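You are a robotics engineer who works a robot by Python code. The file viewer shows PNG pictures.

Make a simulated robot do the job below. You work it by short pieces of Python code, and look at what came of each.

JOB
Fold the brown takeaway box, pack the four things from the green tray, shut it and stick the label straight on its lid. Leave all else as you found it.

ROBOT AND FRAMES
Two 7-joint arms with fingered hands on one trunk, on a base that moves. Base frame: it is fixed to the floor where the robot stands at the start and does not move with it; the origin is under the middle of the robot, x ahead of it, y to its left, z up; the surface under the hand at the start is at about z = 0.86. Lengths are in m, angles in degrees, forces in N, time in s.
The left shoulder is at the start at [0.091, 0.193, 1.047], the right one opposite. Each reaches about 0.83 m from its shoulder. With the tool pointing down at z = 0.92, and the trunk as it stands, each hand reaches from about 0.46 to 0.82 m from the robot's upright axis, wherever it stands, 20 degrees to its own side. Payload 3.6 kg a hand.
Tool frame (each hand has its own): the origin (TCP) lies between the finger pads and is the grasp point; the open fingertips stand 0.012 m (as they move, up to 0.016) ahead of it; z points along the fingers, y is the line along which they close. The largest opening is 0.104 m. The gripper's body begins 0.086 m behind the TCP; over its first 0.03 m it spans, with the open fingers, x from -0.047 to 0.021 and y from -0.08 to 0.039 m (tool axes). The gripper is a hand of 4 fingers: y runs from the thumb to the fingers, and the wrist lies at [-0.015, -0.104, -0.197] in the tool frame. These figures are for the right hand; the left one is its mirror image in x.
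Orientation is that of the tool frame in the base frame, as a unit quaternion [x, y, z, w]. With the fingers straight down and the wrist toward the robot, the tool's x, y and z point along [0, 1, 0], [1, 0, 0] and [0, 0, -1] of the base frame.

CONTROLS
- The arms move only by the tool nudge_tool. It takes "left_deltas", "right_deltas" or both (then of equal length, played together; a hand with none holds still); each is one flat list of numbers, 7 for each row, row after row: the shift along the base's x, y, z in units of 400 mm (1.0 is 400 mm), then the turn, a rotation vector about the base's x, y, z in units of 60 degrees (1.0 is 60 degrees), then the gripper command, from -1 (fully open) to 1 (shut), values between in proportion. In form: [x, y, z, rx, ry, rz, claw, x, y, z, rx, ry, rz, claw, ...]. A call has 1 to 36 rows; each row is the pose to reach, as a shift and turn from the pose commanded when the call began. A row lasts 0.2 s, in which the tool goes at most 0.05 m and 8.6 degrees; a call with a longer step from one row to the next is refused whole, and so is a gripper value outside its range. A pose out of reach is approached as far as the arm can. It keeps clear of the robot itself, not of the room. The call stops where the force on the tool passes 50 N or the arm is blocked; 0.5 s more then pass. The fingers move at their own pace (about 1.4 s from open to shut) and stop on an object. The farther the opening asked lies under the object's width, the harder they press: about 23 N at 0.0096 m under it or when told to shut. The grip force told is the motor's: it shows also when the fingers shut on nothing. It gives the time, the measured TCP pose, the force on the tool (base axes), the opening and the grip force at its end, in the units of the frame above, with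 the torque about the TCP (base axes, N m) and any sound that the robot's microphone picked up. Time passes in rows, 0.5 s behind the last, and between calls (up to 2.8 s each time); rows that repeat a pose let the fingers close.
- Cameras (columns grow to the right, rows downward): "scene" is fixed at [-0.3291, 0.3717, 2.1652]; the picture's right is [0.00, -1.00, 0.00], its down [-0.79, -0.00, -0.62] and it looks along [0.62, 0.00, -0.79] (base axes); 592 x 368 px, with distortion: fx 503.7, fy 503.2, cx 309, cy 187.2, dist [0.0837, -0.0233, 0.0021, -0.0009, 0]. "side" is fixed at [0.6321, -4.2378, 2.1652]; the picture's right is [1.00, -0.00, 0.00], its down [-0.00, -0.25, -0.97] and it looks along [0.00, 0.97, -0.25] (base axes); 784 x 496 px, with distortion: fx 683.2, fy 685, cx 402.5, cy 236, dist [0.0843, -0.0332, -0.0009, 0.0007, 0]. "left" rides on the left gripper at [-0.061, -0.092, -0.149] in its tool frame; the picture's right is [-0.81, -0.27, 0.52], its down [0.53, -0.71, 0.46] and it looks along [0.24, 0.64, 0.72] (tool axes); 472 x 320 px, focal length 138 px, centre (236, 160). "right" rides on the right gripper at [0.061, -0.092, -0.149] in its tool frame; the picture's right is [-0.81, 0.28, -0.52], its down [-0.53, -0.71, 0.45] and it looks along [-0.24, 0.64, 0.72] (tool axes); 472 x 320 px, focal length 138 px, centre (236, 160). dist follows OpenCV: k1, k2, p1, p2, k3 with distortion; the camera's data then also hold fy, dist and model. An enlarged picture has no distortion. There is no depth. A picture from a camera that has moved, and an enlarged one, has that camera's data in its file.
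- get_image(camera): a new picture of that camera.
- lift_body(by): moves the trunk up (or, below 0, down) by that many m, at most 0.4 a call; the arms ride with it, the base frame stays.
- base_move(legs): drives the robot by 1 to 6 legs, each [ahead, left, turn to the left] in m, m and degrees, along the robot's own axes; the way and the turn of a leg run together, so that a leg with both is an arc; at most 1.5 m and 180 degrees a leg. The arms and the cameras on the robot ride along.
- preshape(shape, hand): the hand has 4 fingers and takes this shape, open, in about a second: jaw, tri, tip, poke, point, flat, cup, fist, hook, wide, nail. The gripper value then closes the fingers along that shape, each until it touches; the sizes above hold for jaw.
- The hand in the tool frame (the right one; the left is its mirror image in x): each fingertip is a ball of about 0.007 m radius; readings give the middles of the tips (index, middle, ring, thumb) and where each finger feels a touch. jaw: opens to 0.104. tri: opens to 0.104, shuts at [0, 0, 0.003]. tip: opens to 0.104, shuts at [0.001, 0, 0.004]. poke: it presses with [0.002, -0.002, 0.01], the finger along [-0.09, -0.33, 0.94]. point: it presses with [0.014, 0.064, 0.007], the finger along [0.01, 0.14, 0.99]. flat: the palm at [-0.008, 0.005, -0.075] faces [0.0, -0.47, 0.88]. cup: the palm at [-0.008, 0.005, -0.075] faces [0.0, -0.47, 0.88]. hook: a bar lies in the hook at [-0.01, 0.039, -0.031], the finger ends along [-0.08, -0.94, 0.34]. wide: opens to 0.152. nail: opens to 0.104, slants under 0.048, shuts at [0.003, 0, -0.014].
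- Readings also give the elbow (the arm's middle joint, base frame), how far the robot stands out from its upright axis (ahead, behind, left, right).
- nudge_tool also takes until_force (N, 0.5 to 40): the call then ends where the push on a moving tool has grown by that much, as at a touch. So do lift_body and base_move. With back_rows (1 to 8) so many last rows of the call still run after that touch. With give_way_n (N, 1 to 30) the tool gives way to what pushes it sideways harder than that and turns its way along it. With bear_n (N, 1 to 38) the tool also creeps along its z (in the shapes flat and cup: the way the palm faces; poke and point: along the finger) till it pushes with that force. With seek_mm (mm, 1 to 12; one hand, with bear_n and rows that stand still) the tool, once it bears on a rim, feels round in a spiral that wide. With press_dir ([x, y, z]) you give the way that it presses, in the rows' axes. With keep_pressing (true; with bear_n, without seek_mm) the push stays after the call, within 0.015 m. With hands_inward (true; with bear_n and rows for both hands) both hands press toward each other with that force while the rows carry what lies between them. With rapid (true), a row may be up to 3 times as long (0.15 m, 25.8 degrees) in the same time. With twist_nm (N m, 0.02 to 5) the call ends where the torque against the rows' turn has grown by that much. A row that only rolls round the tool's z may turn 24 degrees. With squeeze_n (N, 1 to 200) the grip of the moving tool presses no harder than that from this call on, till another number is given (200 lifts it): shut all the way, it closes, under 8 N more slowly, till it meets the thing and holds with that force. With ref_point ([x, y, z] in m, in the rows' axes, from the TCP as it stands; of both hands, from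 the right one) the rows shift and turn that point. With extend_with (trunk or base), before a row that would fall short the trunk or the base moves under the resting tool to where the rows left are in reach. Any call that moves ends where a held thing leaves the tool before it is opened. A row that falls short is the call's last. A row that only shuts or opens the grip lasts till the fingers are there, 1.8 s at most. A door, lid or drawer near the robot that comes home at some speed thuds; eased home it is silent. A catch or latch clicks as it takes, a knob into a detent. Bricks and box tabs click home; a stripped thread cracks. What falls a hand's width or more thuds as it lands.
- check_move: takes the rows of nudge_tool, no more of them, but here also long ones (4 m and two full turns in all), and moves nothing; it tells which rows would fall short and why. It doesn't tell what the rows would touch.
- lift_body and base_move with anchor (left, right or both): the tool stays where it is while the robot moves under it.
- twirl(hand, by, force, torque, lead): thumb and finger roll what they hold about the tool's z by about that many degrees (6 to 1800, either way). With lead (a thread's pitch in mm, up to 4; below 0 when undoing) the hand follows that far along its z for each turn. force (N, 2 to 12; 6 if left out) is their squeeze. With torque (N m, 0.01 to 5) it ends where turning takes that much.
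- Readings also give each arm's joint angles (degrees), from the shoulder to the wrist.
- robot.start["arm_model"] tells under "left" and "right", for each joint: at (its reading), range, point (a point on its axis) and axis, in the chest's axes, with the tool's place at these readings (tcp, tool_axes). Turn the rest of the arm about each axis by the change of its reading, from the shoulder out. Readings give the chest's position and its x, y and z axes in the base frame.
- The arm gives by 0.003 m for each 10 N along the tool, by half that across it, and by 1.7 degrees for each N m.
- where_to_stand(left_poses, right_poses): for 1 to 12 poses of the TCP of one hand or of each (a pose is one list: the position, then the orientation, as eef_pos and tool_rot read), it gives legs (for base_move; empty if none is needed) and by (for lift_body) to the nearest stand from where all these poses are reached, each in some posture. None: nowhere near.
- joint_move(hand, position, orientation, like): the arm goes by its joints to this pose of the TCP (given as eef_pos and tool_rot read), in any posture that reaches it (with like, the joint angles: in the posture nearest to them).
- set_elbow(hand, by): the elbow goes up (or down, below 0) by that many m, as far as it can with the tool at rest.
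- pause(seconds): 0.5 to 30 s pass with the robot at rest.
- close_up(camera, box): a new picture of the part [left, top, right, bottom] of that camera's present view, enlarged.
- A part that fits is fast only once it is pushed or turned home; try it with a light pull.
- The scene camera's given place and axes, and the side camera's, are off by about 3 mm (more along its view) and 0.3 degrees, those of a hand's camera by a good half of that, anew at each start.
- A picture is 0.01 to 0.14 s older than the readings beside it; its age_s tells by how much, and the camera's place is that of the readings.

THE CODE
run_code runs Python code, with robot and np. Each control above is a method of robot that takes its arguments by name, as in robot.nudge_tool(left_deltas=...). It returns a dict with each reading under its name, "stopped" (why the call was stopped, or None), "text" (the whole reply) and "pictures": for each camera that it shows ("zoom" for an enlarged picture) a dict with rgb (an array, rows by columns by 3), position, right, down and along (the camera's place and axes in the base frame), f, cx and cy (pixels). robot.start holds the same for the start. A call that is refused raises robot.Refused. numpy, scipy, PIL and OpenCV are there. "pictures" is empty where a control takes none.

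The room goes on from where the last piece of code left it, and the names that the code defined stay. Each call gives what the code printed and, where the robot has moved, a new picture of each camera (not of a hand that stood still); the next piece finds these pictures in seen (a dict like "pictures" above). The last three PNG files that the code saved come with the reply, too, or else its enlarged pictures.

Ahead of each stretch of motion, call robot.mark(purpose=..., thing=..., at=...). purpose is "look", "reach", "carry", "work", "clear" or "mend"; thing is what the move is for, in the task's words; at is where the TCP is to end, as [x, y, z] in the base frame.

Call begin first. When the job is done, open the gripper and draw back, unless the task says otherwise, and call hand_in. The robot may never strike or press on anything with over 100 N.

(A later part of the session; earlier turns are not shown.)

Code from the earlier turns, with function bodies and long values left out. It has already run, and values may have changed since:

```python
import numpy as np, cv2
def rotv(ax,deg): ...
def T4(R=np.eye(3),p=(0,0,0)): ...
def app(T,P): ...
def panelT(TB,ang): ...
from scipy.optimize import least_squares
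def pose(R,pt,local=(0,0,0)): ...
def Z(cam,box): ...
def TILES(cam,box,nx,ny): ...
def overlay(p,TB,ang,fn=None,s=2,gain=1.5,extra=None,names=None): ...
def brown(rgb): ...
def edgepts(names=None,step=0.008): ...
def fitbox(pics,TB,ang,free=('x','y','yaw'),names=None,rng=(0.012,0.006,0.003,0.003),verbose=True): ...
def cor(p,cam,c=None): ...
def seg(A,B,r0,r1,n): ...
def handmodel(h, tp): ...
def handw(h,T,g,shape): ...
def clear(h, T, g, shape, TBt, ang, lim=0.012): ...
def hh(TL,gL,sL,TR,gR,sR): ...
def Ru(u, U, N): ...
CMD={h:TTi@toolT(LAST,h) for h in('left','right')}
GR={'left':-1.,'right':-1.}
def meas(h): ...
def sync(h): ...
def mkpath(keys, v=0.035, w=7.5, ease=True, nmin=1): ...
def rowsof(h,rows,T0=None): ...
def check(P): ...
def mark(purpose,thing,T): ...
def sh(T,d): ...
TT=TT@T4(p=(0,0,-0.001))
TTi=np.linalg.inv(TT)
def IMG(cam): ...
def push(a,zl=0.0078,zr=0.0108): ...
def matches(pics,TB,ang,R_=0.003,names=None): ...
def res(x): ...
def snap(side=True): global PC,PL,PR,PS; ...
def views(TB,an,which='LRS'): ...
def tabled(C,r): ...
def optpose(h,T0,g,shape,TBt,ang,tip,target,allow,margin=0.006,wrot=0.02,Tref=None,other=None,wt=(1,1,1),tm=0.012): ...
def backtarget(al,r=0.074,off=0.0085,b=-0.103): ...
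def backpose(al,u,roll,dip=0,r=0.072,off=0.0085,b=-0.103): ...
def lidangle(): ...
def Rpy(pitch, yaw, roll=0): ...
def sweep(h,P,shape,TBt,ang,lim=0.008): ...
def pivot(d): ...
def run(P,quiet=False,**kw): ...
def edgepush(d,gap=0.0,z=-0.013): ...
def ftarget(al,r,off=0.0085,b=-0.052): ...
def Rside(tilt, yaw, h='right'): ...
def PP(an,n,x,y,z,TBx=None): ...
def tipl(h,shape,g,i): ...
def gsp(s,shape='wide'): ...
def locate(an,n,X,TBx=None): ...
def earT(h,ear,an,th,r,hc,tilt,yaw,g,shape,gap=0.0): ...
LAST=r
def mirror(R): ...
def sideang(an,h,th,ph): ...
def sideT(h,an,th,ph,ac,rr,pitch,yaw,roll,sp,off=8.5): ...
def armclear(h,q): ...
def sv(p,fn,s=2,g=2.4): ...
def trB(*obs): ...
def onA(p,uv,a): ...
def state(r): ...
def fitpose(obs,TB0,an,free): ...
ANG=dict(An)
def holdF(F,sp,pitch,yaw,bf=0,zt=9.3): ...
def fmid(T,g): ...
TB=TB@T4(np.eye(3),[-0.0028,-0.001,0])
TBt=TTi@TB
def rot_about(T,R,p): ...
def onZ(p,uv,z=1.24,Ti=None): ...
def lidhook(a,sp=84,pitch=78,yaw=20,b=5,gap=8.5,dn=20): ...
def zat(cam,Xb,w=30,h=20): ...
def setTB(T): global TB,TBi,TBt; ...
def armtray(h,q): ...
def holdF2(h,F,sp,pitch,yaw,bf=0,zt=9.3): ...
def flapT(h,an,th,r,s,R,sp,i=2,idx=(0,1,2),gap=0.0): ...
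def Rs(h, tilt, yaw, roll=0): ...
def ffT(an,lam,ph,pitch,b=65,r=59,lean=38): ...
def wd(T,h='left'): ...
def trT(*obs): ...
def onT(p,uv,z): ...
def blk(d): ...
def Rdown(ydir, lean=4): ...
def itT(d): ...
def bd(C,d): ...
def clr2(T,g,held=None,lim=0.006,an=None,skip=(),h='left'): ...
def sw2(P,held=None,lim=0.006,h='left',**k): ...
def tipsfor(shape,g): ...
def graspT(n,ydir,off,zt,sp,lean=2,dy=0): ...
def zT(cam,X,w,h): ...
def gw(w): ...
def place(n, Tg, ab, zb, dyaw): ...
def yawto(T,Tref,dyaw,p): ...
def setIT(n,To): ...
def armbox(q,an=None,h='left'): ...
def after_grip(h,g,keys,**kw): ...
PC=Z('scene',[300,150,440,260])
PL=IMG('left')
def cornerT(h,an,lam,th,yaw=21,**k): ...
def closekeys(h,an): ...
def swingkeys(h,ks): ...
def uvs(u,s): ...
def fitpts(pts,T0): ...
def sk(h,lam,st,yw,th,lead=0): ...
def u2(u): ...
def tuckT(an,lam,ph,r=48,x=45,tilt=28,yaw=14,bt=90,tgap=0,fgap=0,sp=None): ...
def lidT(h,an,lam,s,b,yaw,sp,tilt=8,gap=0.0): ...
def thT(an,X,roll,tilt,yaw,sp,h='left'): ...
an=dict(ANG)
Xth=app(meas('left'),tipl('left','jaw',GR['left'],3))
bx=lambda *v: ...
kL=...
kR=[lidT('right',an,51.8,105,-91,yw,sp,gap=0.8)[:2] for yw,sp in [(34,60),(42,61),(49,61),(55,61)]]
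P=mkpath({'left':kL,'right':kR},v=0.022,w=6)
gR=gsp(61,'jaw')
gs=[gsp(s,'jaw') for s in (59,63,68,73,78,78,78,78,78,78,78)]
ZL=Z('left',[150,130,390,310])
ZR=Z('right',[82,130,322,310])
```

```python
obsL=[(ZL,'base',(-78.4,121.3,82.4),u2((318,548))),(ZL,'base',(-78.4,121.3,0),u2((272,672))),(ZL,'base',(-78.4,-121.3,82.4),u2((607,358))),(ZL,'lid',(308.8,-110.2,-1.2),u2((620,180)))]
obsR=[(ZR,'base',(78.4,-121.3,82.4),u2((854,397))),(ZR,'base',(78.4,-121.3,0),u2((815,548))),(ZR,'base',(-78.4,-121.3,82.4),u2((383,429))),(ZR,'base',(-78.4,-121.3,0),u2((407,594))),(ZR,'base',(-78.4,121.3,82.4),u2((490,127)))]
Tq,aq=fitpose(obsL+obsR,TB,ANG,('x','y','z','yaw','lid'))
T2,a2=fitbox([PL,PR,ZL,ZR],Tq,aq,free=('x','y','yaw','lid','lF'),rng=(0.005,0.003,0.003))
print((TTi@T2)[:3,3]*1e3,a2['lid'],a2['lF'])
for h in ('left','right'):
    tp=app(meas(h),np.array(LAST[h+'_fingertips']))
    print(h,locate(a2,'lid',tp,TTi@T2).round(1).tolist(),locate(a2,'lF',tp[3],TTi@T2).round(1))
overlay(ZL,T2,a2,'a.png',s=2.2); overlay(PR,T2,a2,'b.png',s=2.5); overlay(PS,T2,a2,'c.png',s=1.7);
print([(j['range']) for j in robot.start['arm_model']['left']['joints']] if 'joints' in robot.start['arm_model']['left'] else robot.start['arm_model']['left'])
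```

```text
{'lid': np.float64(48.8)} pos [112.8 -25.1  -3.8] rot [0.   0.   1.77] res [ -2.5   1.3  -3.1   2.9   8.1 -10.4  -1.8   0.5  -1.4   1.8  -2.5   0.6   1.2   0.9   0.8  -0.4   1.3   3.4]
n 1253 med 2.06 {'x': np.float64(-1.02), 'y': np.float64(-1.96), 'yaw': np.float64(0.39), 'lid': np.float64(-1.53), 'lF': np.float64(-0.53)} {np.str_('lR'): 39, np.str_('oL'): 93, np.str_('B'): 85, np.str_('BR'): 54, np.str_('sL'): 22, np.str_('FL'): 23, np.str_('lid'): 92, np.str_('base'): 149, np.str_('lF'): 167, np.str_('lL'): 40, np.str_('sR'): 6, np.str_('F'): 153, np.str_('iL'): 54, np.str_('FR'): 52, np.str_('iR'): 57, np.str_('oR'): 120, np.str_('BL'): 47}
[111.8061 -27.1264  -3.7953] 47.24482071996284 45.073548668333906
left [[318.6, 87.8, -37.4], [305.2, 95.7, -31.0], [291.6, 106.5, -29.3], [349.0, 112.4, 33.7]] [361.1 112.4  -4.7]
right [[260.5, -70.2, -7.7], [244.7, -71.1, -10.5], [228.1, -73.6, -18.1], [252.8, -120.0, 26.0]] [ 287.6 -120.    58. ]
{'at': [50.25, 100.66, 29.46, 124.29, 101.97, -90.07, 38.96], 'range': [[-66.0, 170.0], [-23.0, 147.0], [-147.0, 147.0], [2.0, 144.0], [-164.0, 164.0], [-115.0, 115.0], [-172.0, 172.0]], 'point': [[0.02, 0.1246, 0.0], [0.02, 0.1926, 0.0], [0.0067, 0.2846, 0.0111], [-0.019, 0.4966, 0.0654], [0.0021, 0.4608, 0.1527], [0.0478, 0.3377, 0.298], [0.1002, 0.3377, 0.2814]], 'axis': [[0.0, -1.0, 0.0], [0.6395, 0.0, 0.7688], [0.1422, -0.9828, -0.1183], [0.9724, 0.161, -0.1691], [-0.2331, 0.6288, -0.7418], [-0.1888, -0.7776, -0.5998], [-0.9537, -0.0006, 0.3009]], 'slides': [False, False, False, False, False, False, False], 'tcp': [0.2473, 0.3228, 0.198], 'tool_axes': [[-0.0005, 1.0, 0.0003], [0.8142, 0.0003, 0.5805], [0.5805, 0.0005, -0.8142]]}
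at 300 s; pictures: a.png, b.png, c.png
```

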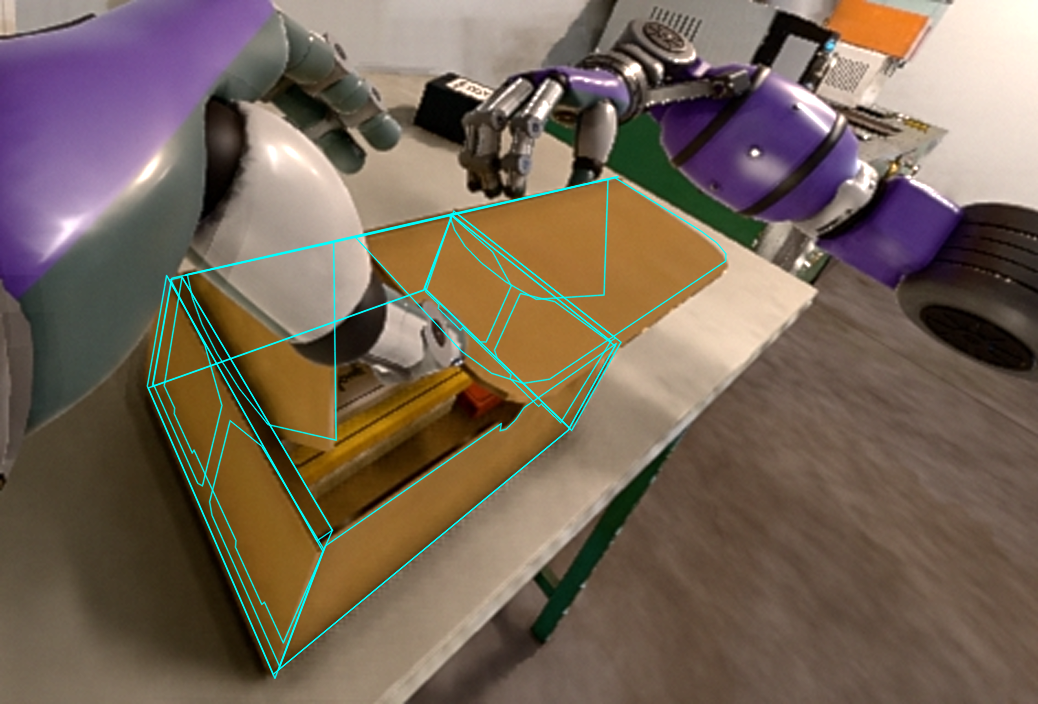

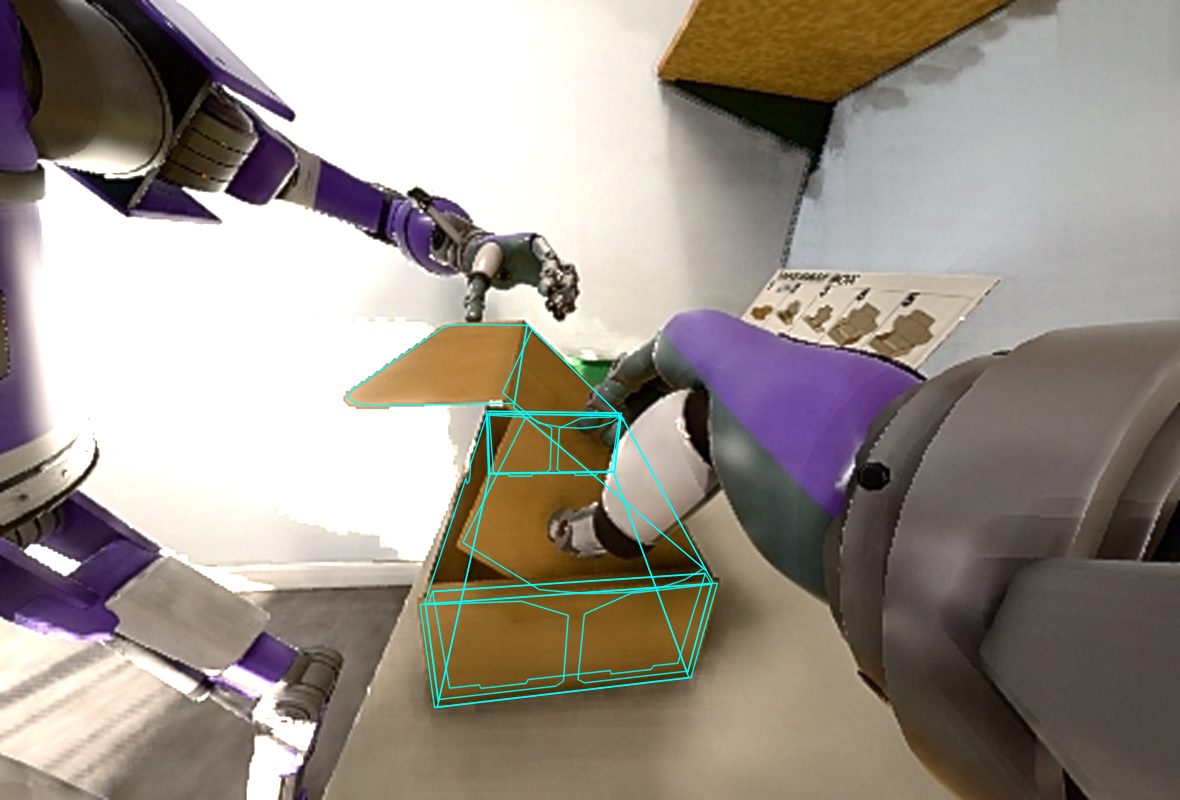

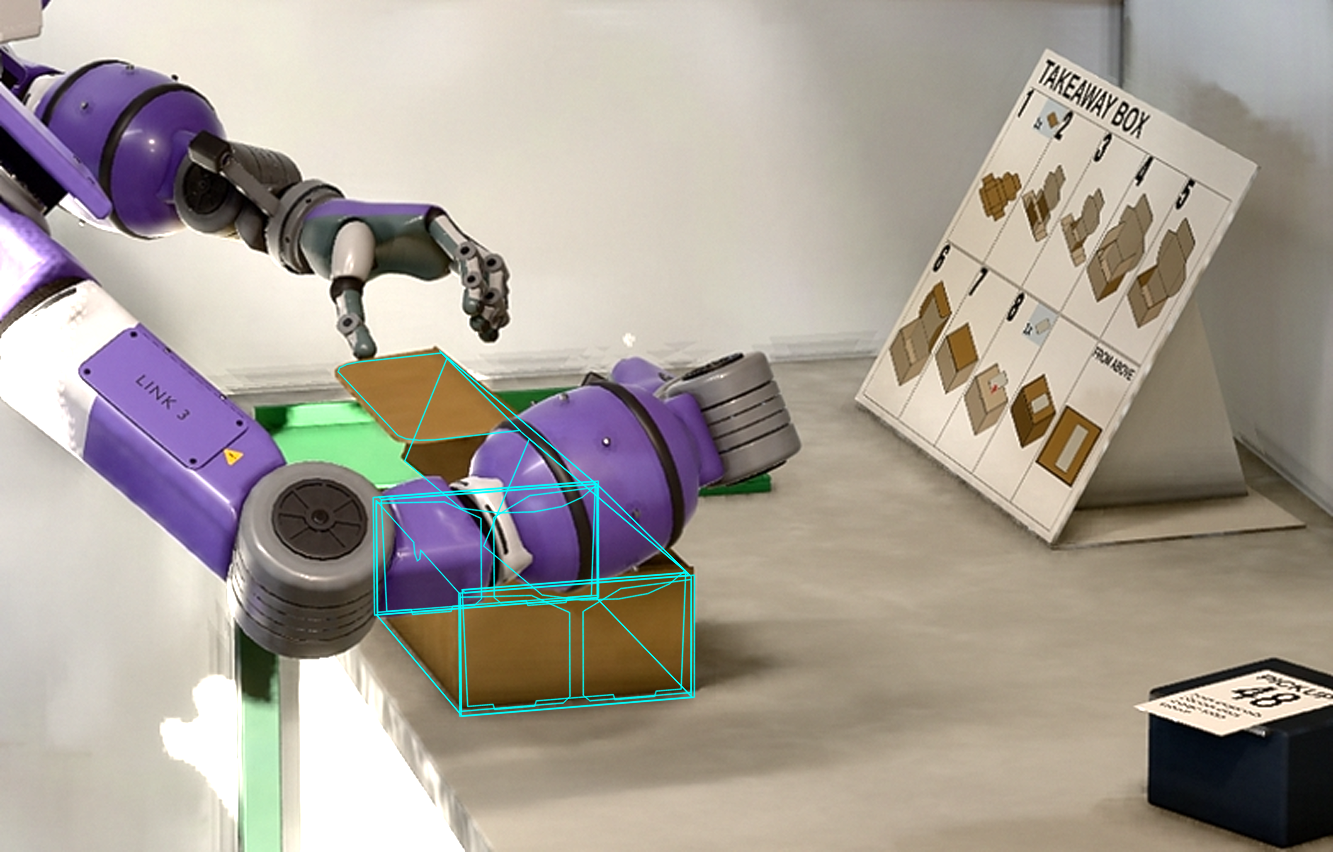

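```python
ZL2=Z('left',[170,160,330,300]); ZR2=Z('right',[130,115,310,290])
sv(ZL2,'a.png',2.5,1.6); sv(ZR2,'b.png',2.5,1.4)
ZS=Z('side',[355,215,415,270]); sv(ZS,'c.png',1.7,1.3)
print(ZL2['rgb'].shape,ZR2['rgb'].shape,ZS['rgb'].shape)
```

```text
(320, 472, 3) (320, 472, 3) (501, 784, 3)
at 300 s; pictures: a.png, b.png, c.png
```

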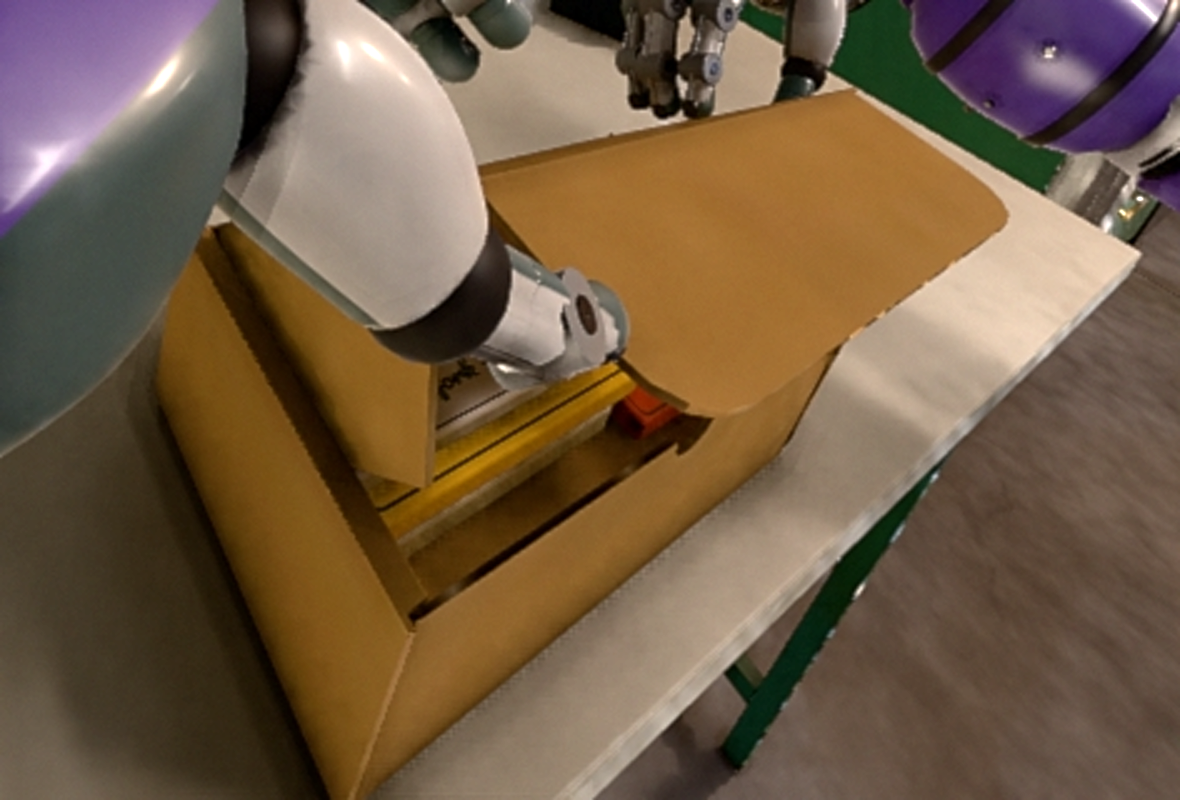

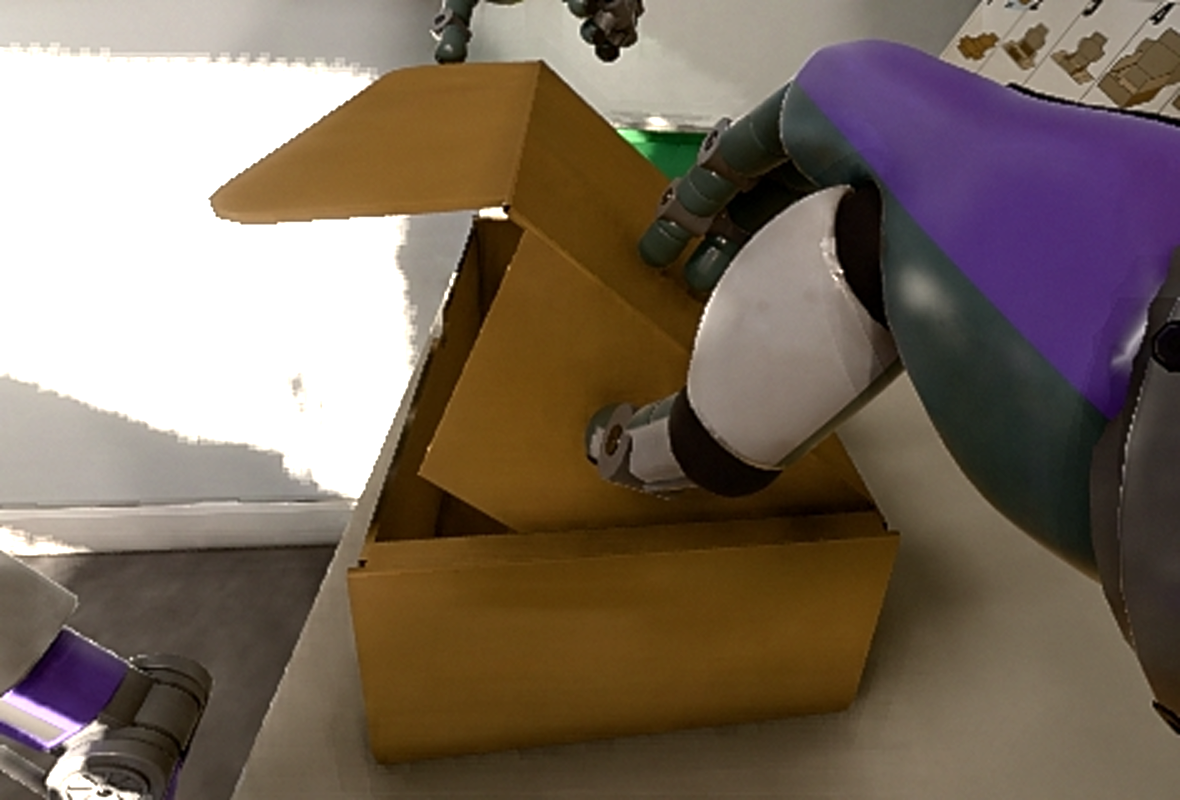

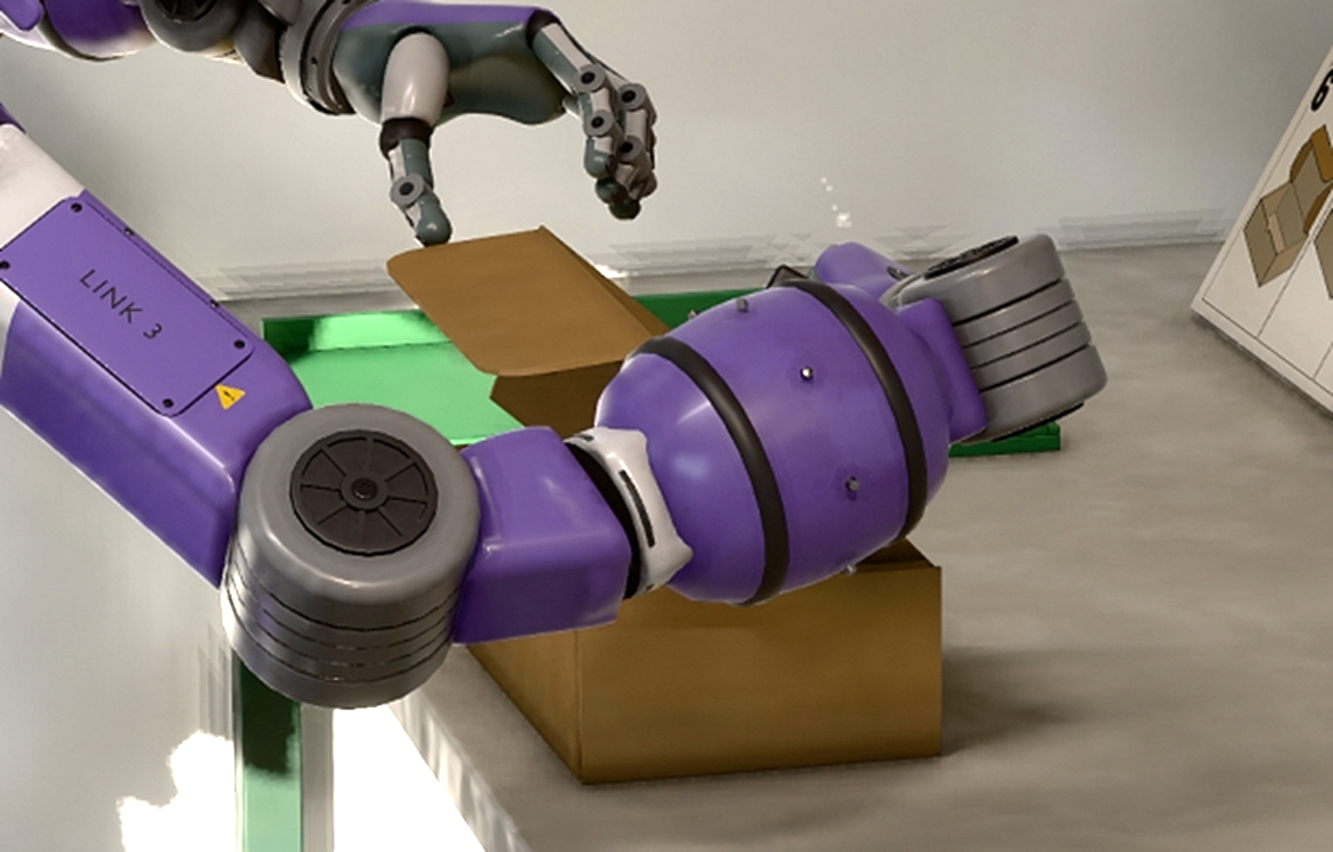

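```python
def us(u,s): return ((np.array(u)+0.5)/(s/2)-0.5).tolist()
obsL=[(ZL2,'base',(-78.4,121.3,82.4),us((412,632),2.5)),(ZL,'base',(-78.4,121.3,0),u2((272,672))),(ZL2,'base',(78.4,121.3,0),us((156,392),2.5)),(ZL2,'base',(-78.4,-121.3,0),us((783,450),2.5)),(ZL2,'lid',(308.8,-110.2,-1.2),us((852,89),2.5)),
      (ZL2,'lL',(277,181.7,-1.2),us((424,487),2.5)),(ZL2,'lF',[(384.2,-80,-1.2),(384.2,80,-1.2)],us((880,317),2.5))]
obsR=[(ZR2,'base',(78.4,-121.3,82.4),us((899,534),2.5)),(ZR2,'base',(78.4,-121.3,0),us((853,707),2.5)),(ZR2,'base',(-78.4,-121.3,82.4),us((348,571),2.5)),(ZR2,'base',(-78.4,-121.3,0),us((376,763),2.5)),(ZR2,'base',(-78.4,121.3,82.4),us((475,217),2.5)),
      (ZR2,'lid',(308.8,110.2,-1.2),us((541,60),2.5)),(ZR2,'lR',(277,-181.7,-1.2),us((421,474),2.5)),(ZR2,'lF',[(320,-105.2,0),(360,-105.2,0)],us((330,217),2.5))]
for o in (obsL,obsR,obsL+obsR): Tq,aq=fitpose(o,TB,ANG,('x','y','z','yaw','lid','lF'))
Tq2,aq2=fitpose(obsL+obsR,TB,ANG,('x','y','z','yaw','pitch','roll','lid','lF','B'))
for T_,a_ in ((Tq,aq),(Tq2,aq2)):
  for h in ('left','right'):
    tp=app(meas(h),np.array(LAST[h+'_fingertips']))
    print(h,locate(a_,'lid',tp,TTi@T_).round(1).tolist(),locate(a_,'lF',tp[3],TTi@T_).round(1))
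```

```text
{'lid': np.float64(49.6), 'lF': np.float64(44.8)} pos [112.3 -26.3  -0.9] rot [0.   0.   2.32] res [ 0.2 -0.7 -0.1  1.8 -0.3 -1.5 -0.8  0.3 -0.2  0.8  1.3 -0.7 -0. ]
{'lid': np.float64(49.6), 'lF': np.float64(45.0)} pos [112.2 -28.1   1.8] rot [0.   0.   1.98] res [ 1.  -0.5 -0.3  0.7 -0.4 -0.4 -0.5 -0.  -1.1 -0.4  0.6  1.5  0.7 -0.9 -0. ]
{'lid': np.float64(49.4), 'lF': np.float64(44.0)} pos [111.9 -26.4  -0.2] rot [0.   0.   2.16] res [ 0.3 -1.  -0.   1.6  0.1 -2.1  0.   0.5  0.6  0.2  1.5 -1.4  0.6 -0.3 -0.7 -1.4 -0.2  0.4 -0.3  0.2 -0.6 -1.5  0.9  0.3  2.9  1.3 -0.8 -0.3]
{'lid': np.float64(48.1), 'lF': np.float64(44.9), 'B': np.float64(91.1)} pos [112.  -26.3  -0.6] rot [-0.03  0.23  2.17] res [-0.1 -1.3 -0.1  1.6 -0.1 -1.6 -0.1  0.3  0.9 -0.   2.1 -1.   0.3  0.  -0.3 -1.4  0.1  1.  -0.4  0.4 -0.6 -1.   1.   0.1  2.7  0.5 -1.2 -0.2]
left [[314.8, 87.0, -40.8], [301.7, 94.9, -33.8], [288.2, 105.8, -31.6], [347.9, 111.6, 29.2]] [357.2 111.6  -6.2]
right [[257.9, -71.0, -8.8], [242.0, -71.8, -11.0], [225.2, -74.4, -18.0], [251.5, -120.7, 25.1]] [ 285.  -120.7   57.9]
left [[314.8, 86.9, -40.7], [301.7, 94.8, -33.8], [288.2, 105.6, -31.8], [347.4, 111.5, 29.6]] [357.  111.5  -6.3]
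right [[257.7, -71.1, -9.1], [241.8, -71.9, -11.5], [225.0, -74.5, -18.6], [250.9, -120.8, 24.8]] [ 285.2 -120.8   58.4]
at 300 s; pictures: none, as the robot has not moved
```

```python
setTB(Tq); ANG.update(lid=49.4,lF=44.5,B=90); an=dict(ANG)
kL=[thT(an,PP(an,'lF',308.8+48,111,-14.5),20.5,28,14,78),thT(an,PP(an,'lF',308.8+48,92,-14),19,28,14,78)]
AN=[an,an]
for ph,roll in ((56,18),(71,18)):
    a=dict(an,lF=ph); kL.append(thT(a,PP(a,'lF',308.8+48,88,-8.4),roll,28,14,78)); AN.append(a)
for lam,ph in ((49.8,85),(50.7,100),(52,113)):
    T,g,a,v,L=tuckT(an,lam,ph,bt=88,fgap=-0.5); kL.append((T,g)); AN.append(a); print(v.round(1),L.round().tolist())
for (T,g),a in zip(kL,AN): print(a['lF'],(T[:3,3]*1e3).round(),clear('left',T,g,'jaw',TBt,a,0.012),int(wd(T)))
kR=[lidT('right',an,a['lid'],100,-71,55,sp,gap=0.4)[:2] for a,sp in zip(AN,(68,82,82,82,82,82,82))]
print((CMD['right'][:3,3]*1e3).round(1),[(k[0][:3,3]*1e3).round(1) for k in kR])
P=mkpath({'left':kL,'right':kR},v=[0.008,0.012,0.009,0.008,0.007,0.006,0.006],w=5)
check(P); print([round(15+(1-g)/2*103.5,1) for T,g in P['left']],[round(15+(1-g)/2*103.5,1) for T,g in P['right']])
for lam in (66,80,90):
    T,g,a=lidT('right',dict(an,lF=90 if lam>80 else 105),lam,100,-71,55,82); print(lam,clear('right',T,g,'jaw',TBt,a,0.02),int(wd(T,'right')))
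```

```text
[20.5 74.4] [[291.0, 66.0, -17.0], [277.0, 74.0, -12.0], [264.0, 85.0, -8.0]]
[31.  66.5] [[292.0, 68.0, -13.0], [277.0, 76.0, -10.0], [264.0, 87.0, -8.0]]
[41.5 58.8] [[292.0, 70.0, -9.0], [277.0, 78.0, -8.0], [264.0, 89.0, -8.0]]
44.5 [ 57.  76. 205.] lF:tht+8 275
44.5 [ 58.  57. 204.] lF:tht+6 272
56 [ 59.  53. 188.] lF:tht+0 lF:thm+8 278
71 [ 62.  53. 175.] lF:tht+0 lid:tip2+5 lF:thm+6 lid:tip1+10 285
85 [ 65.  54. 164.] lF:tht+0 lid:tip2+0 lid:tip1+4 lF:thm+5 lid:tip0+9 lid:mid+11 291
100 [ 66.  55. 157.] lF:tht+0 lid:tip2+0 lid:tip1+2 lF:thm+4 lid:tip0+5 lid:mid+12 295
113 [ 67.  56. 150.] lF:tht+0 lid:tip1+0 lid:tip2+0 lid:tip0+1 lF:thm+4 lL:thm+8 lF:tip0+11 lL:tht+11 lid:mid+12 304
[ 116.9 -124.3  138.2] [array([ 116.4, -127.9,  137.2]), array([ 114. , -133.8,  134.2]), array([ 114. , -133.8,  134.2]), array([ 114. , -133.8,  134.2]), array([ 113.6, -133.8,  133.6]), array([ 112.8, -133.8,  132.3]), array([ 111.7, -133.9,  130.5])]
13 rows: ['every row is in reach']
[78.0, 78.0, 78.0, 78.0, 78.0, 78.0, 77.8, 75.2, 72.0, 68.0, 64.3, 60.6, 58.8] [63.7, 71.2, 81.3, 82.0, 82.0, 82.0, 82.0, 82.0, 82.0, 82.0, 82.0, 82.0, 82.0]
66 lid:tip0+0 lid:tip1+2 lid:tip2+8 oR:tht+11 sR:tht+11 lid:mid+15 FR:tht+16 iR:tht+18 463
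80 lid:tip0+0 lid:tip1+2 lid:tip2+8 oR:tht+11 FR:tht+14 lid:mid+15 iR:tht+18 oR:thm+19 sR:thm+19 sR:tht+19 443
90 lid:tip0+0 lid:tip1+2 lid:tip2+8 oR:tht+11 FR:tht+14 lid:mid+15 iR:tht+18 oR:thm+19 435
at 300 s; pictures: scene, side
```

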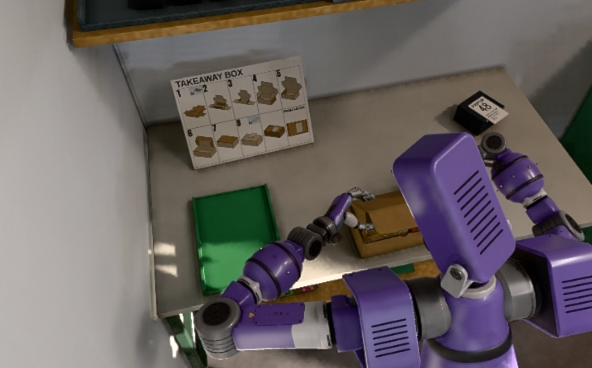

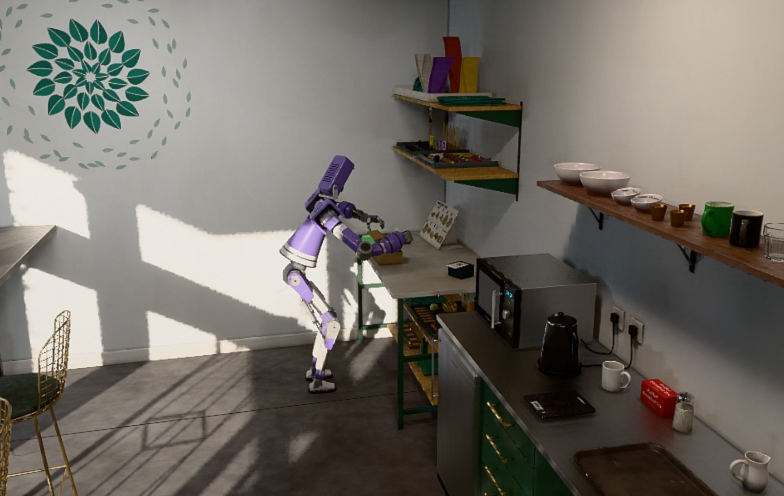

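```python
kL[0]=thT(an,PP(an,'lF',308.8+48,113,-17),20.5,28,15,78); kL[1]=thT(an,PP(an,'lF',308.8+48,90,-16),19,28,15,78)
kR=[lidT('right',an,a['lid'],100,-71,55,sp,gap=0.3)[:2] for a,sp in zip(AN,(61,61,72,82,82,82,82))]
kR[0]=kR[1]=(CMD['right'],GR['right'])
P=mkpath({'left':kL,'right':kR},v=[0.006,0.011,0.009,0.007,0.006,0.005,0.005],w=4.5)
def tidy(rows,g0,mn=3.2):
    # keep opening steps at 3 mm or more
    o=[]; last=g0; gf=rows[-1][1]
    for T,g in rows:
        if abs(g-last)*51.75>=mn: last=gf if abs(g-gf)*51.75<mn else g
        o.append((T,last))
    return o
P={h:tidy(P[h],GR[h]) for h in P}
print([round(15+(1-g)/2*103.5,1) for T,g in P['left']],[round(15+(1-g)/2*103.5,1) for T,g in P['right']])
mark('work','front flap of the lid',kL[-1][0])
r=run(P)
snap()
ZL=Z('left',[150,130,390,310]); ZR=Z('right',[82,130,322,310]); a=AN[-1]
overlay(ZL,TB,a,'a.png',s=2.2); overlay(ZR,TB,a,'b.png',s=2.2); overlay(PS,TB,a,'c.png',s=1.7);
```

```text
[78.0, 78.0, 78.0, 78.0, 78.0, 78.0, 78.0, 78.0, 78.0, 78.0, 73.4, 70.2, 66.7, 66.7, 58.8, 58.8] [61.0, 61.0, 61.0, 61.0, 61.0, 66.7, 73.1, 82.0, 82.0, 82.0, 82.0, 82.0, 82.0, 82.0, 82.0, 82.0]
t 303.7 stopped: None
left T-pos [ 66.6  54.4 149.9] F [-1.4 -0.1  2.3] w 0.0442 gf 0.1 q [37.0, 66.1, -39.6, 130.7, 34.3, 3.0, 57.0] elb [-228.  469.  202.]
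right T-pos [ 111.2 -133.2  131.1] F [ 0.7 -1.2  0.2] w 0.065 gf 0.1 q [66.8, 40.3, -30.6, 80.9, 121.6, -86.7, -41.9] elb [-106. -384.  168.]
  | left_touch: [-, -, -, [0.0038, -0.0326, 0.0117]]
  | left joints allow a turn about the tool's z of: [260.0, -40.0]
  | right joints allow a turn about the tool's z of: [220.0, -50.0]
  err left [-0.7 -1.1 -0.1] [-0.2  0.2 -0.3]
  err right [-0.4  0.7  0.7] [-0.1 -0.1 -0. ]
at 304 s; pictures: scene, right, left, side, a.png, b.png, c.png
```

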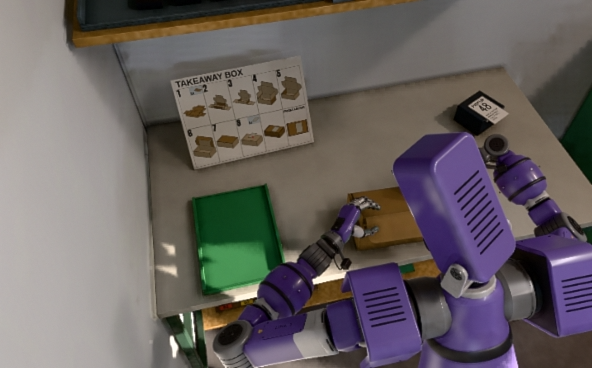

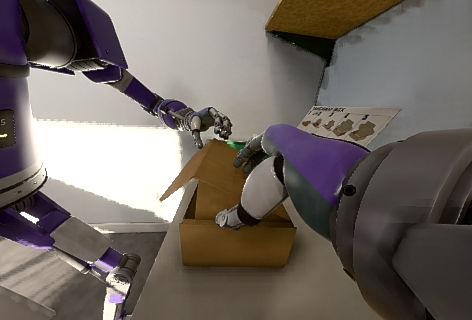

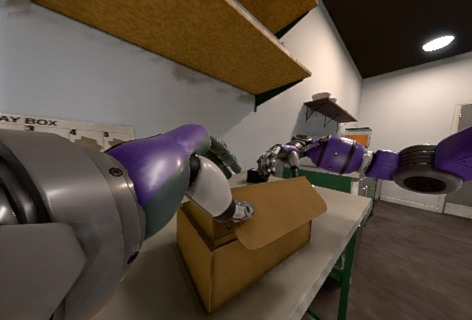

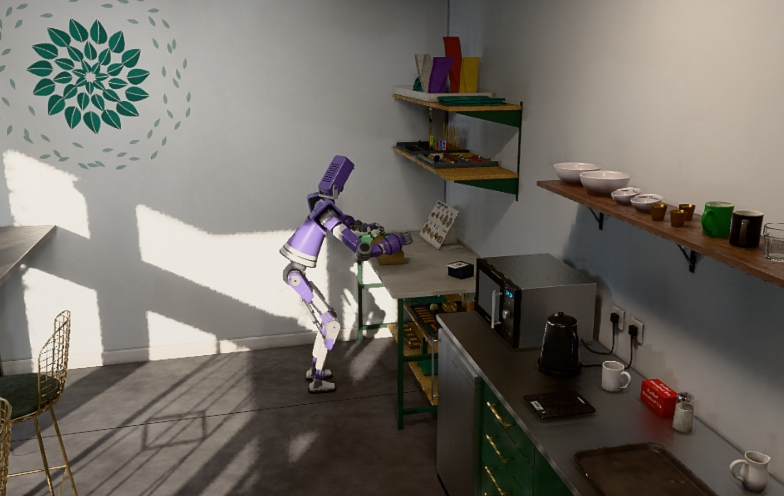

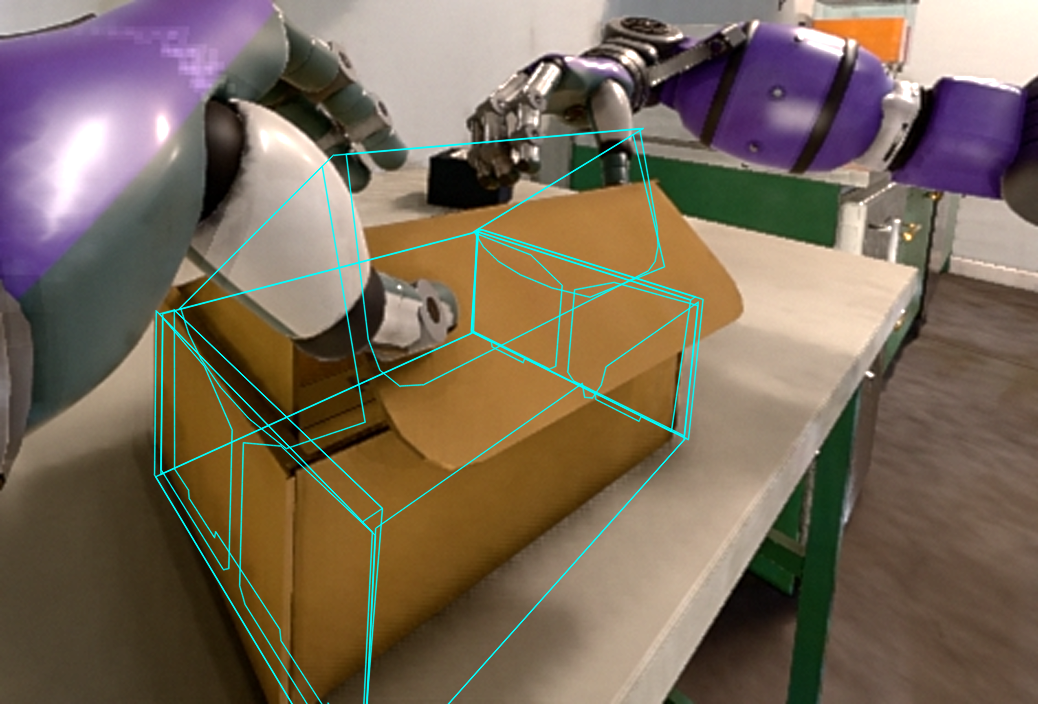

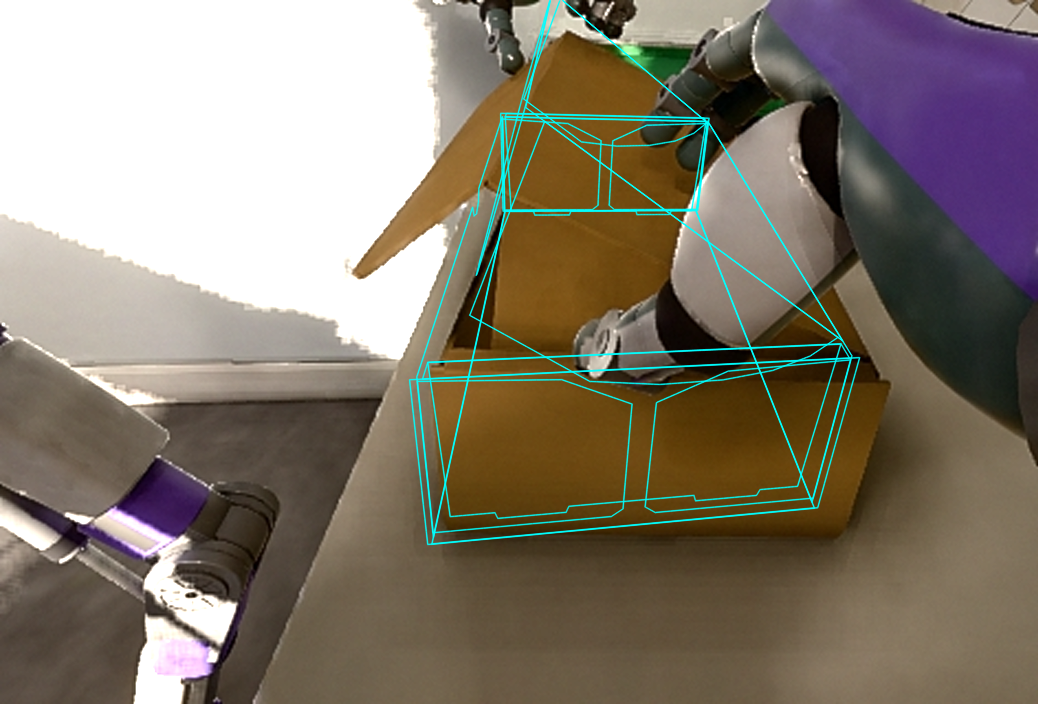

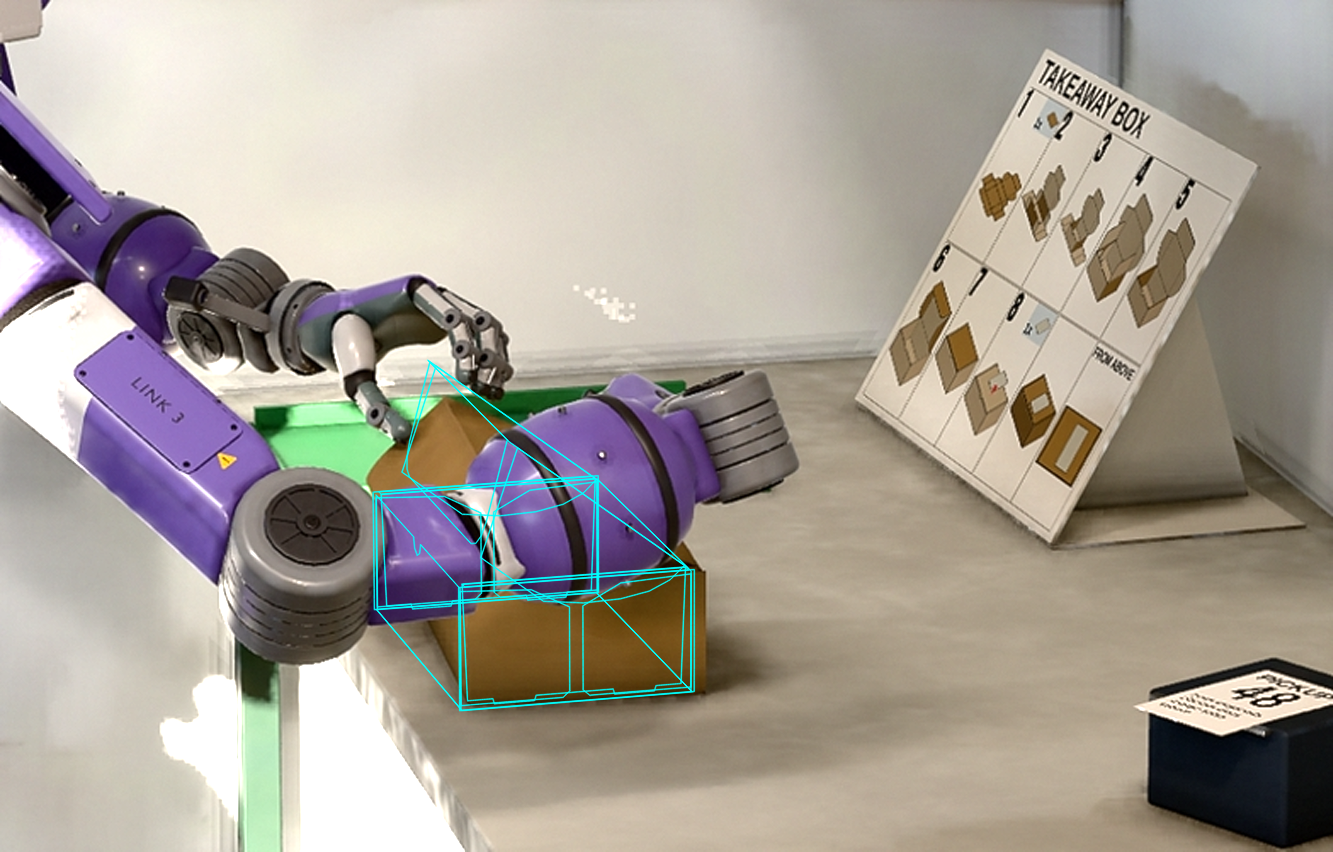

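```python
obsL=[(ZL,'base',(-78.4,121.3,82.4),u2((287,477))),(ZL,'base',(78.4,121.3,82.4),u2((168,291))),(ZL,'base',(-78.4,-121.3,0),u2((678,435))),(ZL,'lid',(308.8,-110.2,-1.2),u2((657,181))),(ZL,'lF',[(384.2,-80,-1.2),(384.2,80,-1.2)],u2((600,393)))]
obsR=[(ZR,'base',(78.4,-121.3,82.4),u2((890,381))),(ZR,'base',(78.4,-121.3,0),u2((843,536))),(ZR,'base',(-78.4,-121.3,82.4),u2((426,378))),(ZR,'lid',(308.8,110.2,-1.2),u2((566,32))),(ZR,'lF',(384.2,-90,0),u2((357,274)))]
Tq,aq=fitpose(obsL+obsR,TB,dict(ANG,lid=62,lF=70),('x','y','z','yaw','lid','lF'))
for h in ('left','right'):
    tp=app(meas(h),np.array(LAST[h+'_fingertips']))
    print(h,locate(aq,'lid',tp,TTi@Tq).round(1).tolist(),locate(aq,'lF',tp[3],TTi@Tq).round(1))
overlay(ZL,Tq,aq,'a.png',s=2.2); overlay(ZR,Tq,aq,'b.png',s=2.2); overlay(PC,Tq,aq,'c.png',s=2.2);
```

```text
{'lid': np.float64(64.5), 'lF': np.float64(68.1)} pos [128.5 -30.2  -0.8] rot [ 0.    0.   -3.42] res [ 3.2 -0.6 -4.5 -2.4 -0.9  1.3 -0.3 -1.4 -0.4 -0.8  1.7 -1.2  1.4  0.6 -1.5  0.8  0.2 -1.   1.2]
left [[310.0, 69.2, -26.9], [295.5, 77.6, -22.5], [283.6, 90.0, -20.6], [330.7, 83.0, 27.5]] [342.4  83.  -10.1]
right [[264.4, -68.2, -26.0], [246.8, -68.3, -24.9], [229.5, -68.9, -26.5], [262.4, -137.0, 16.2]] [ 306.5 -137.    49.1]
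at 304 s; pictures: a.png, b.png, c.png
```

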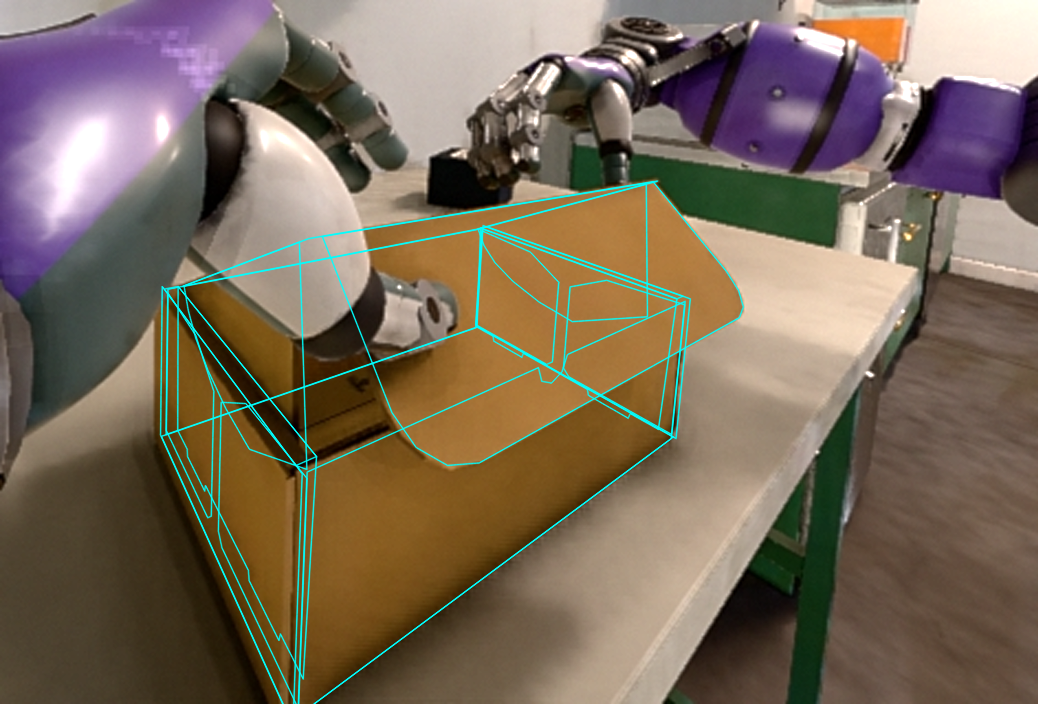

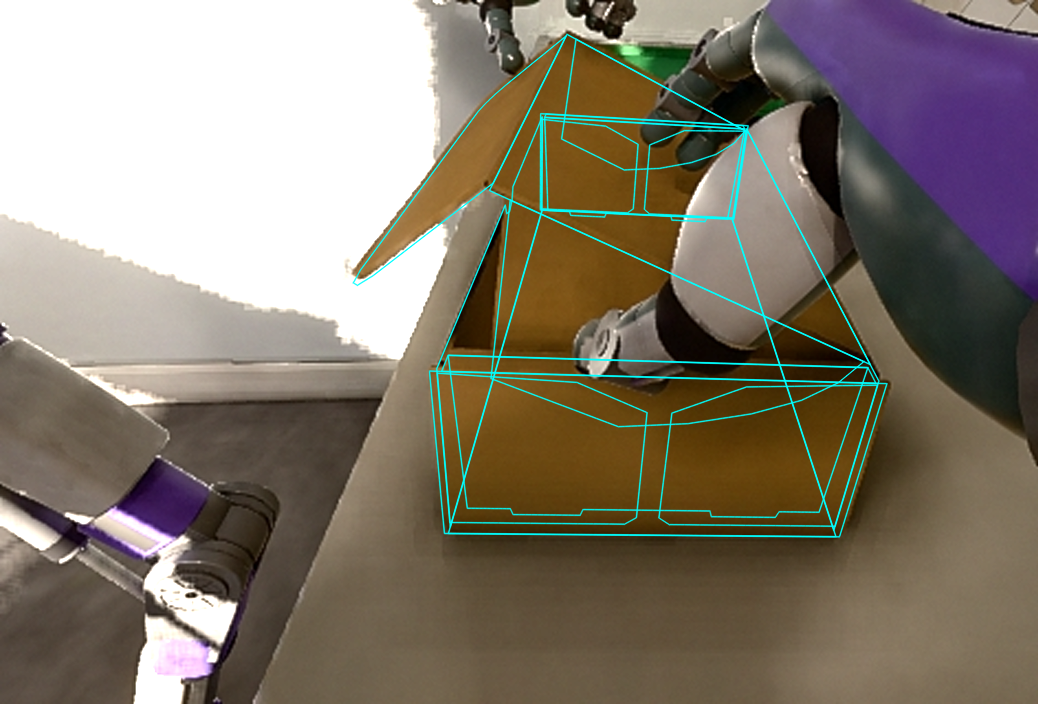

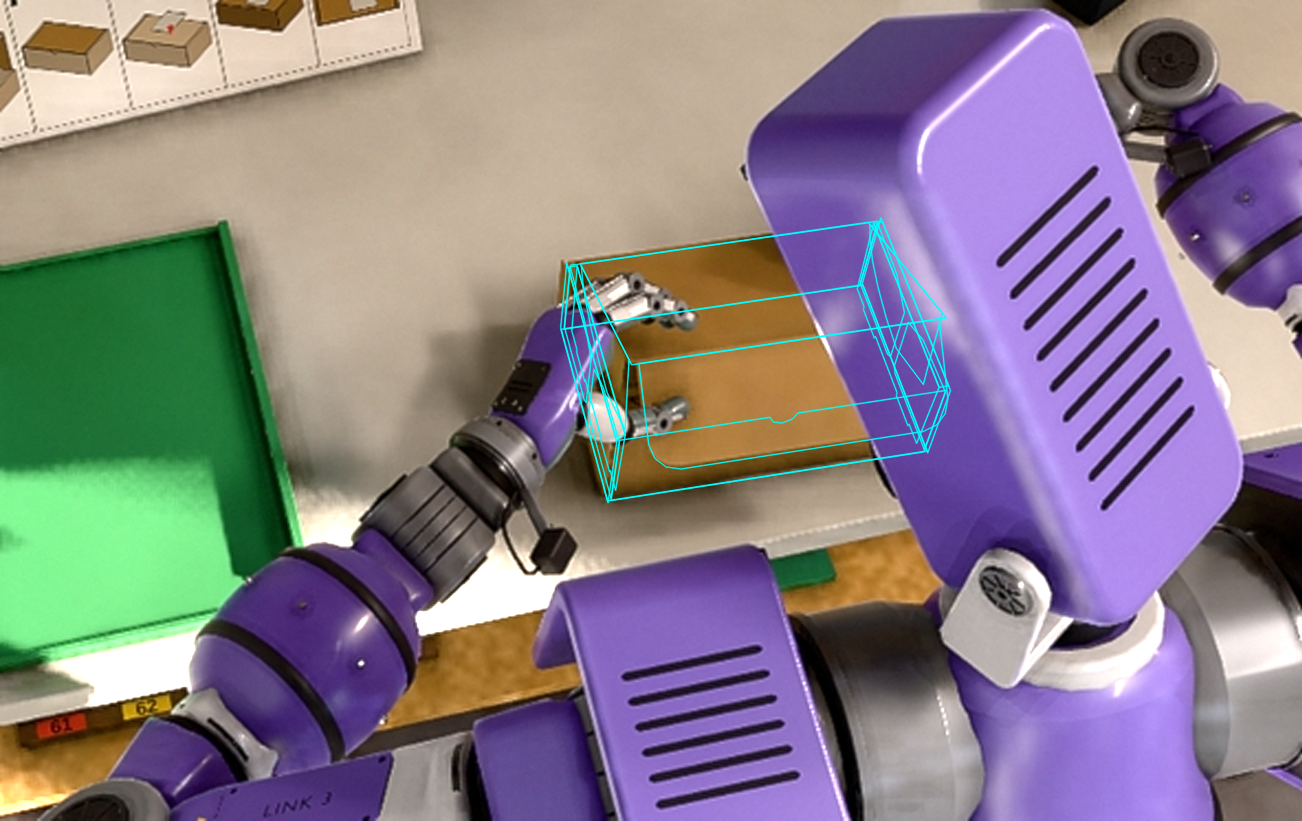

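```python
ZR2=Z('right',[150,130,310,280]); ZL2=Z('left',[165,160,345,320])
T2,a2=fitbox([PL,PR,ZL,ZR,ZR2,ZL2],Tq,aq,free=('x','y','yaw','lid','lF'),rng=(0.004,0.003,0.003))
print((TTi@T2)[:3,3]*1e3,a2['lid'],a2['lF'])
sv(ZL2,'a.png',2.5,1.6); sv(ZR2,'b.png',2.5,1.4)
```

```text
n 1527 med 1.96 {'x': np.float64(-0.31), 'y': np.float64(-0.39), 'yaw': np.float64(0.21), 'lid': np.float64(-1.05), 'lF': np.float64(0.49)} {np.str_('lR'): 54, np.str_('oL'): 67, np.str_('B'): 94, np.str_('BR'): 45, np.str_('sL'): 26, np.str_('lid'): 168, np.str_('FL'): 3, np.str_('base'): 214, np.str_('lF'): 199, np.str_('lL'): 67, np.str_('sR'): 20, np.str_('F'): 181, np.str_('iL'): 36, np.str_('FR'): 75, np.str_('iR'): 66, np.str_('oR'): 165, np.str_('BL'): 47}
[128.2176 -30.5291  -0.8212] 63.425541698617344 68.56430623381125
at 304 s; pictures: a.png, b.png
```

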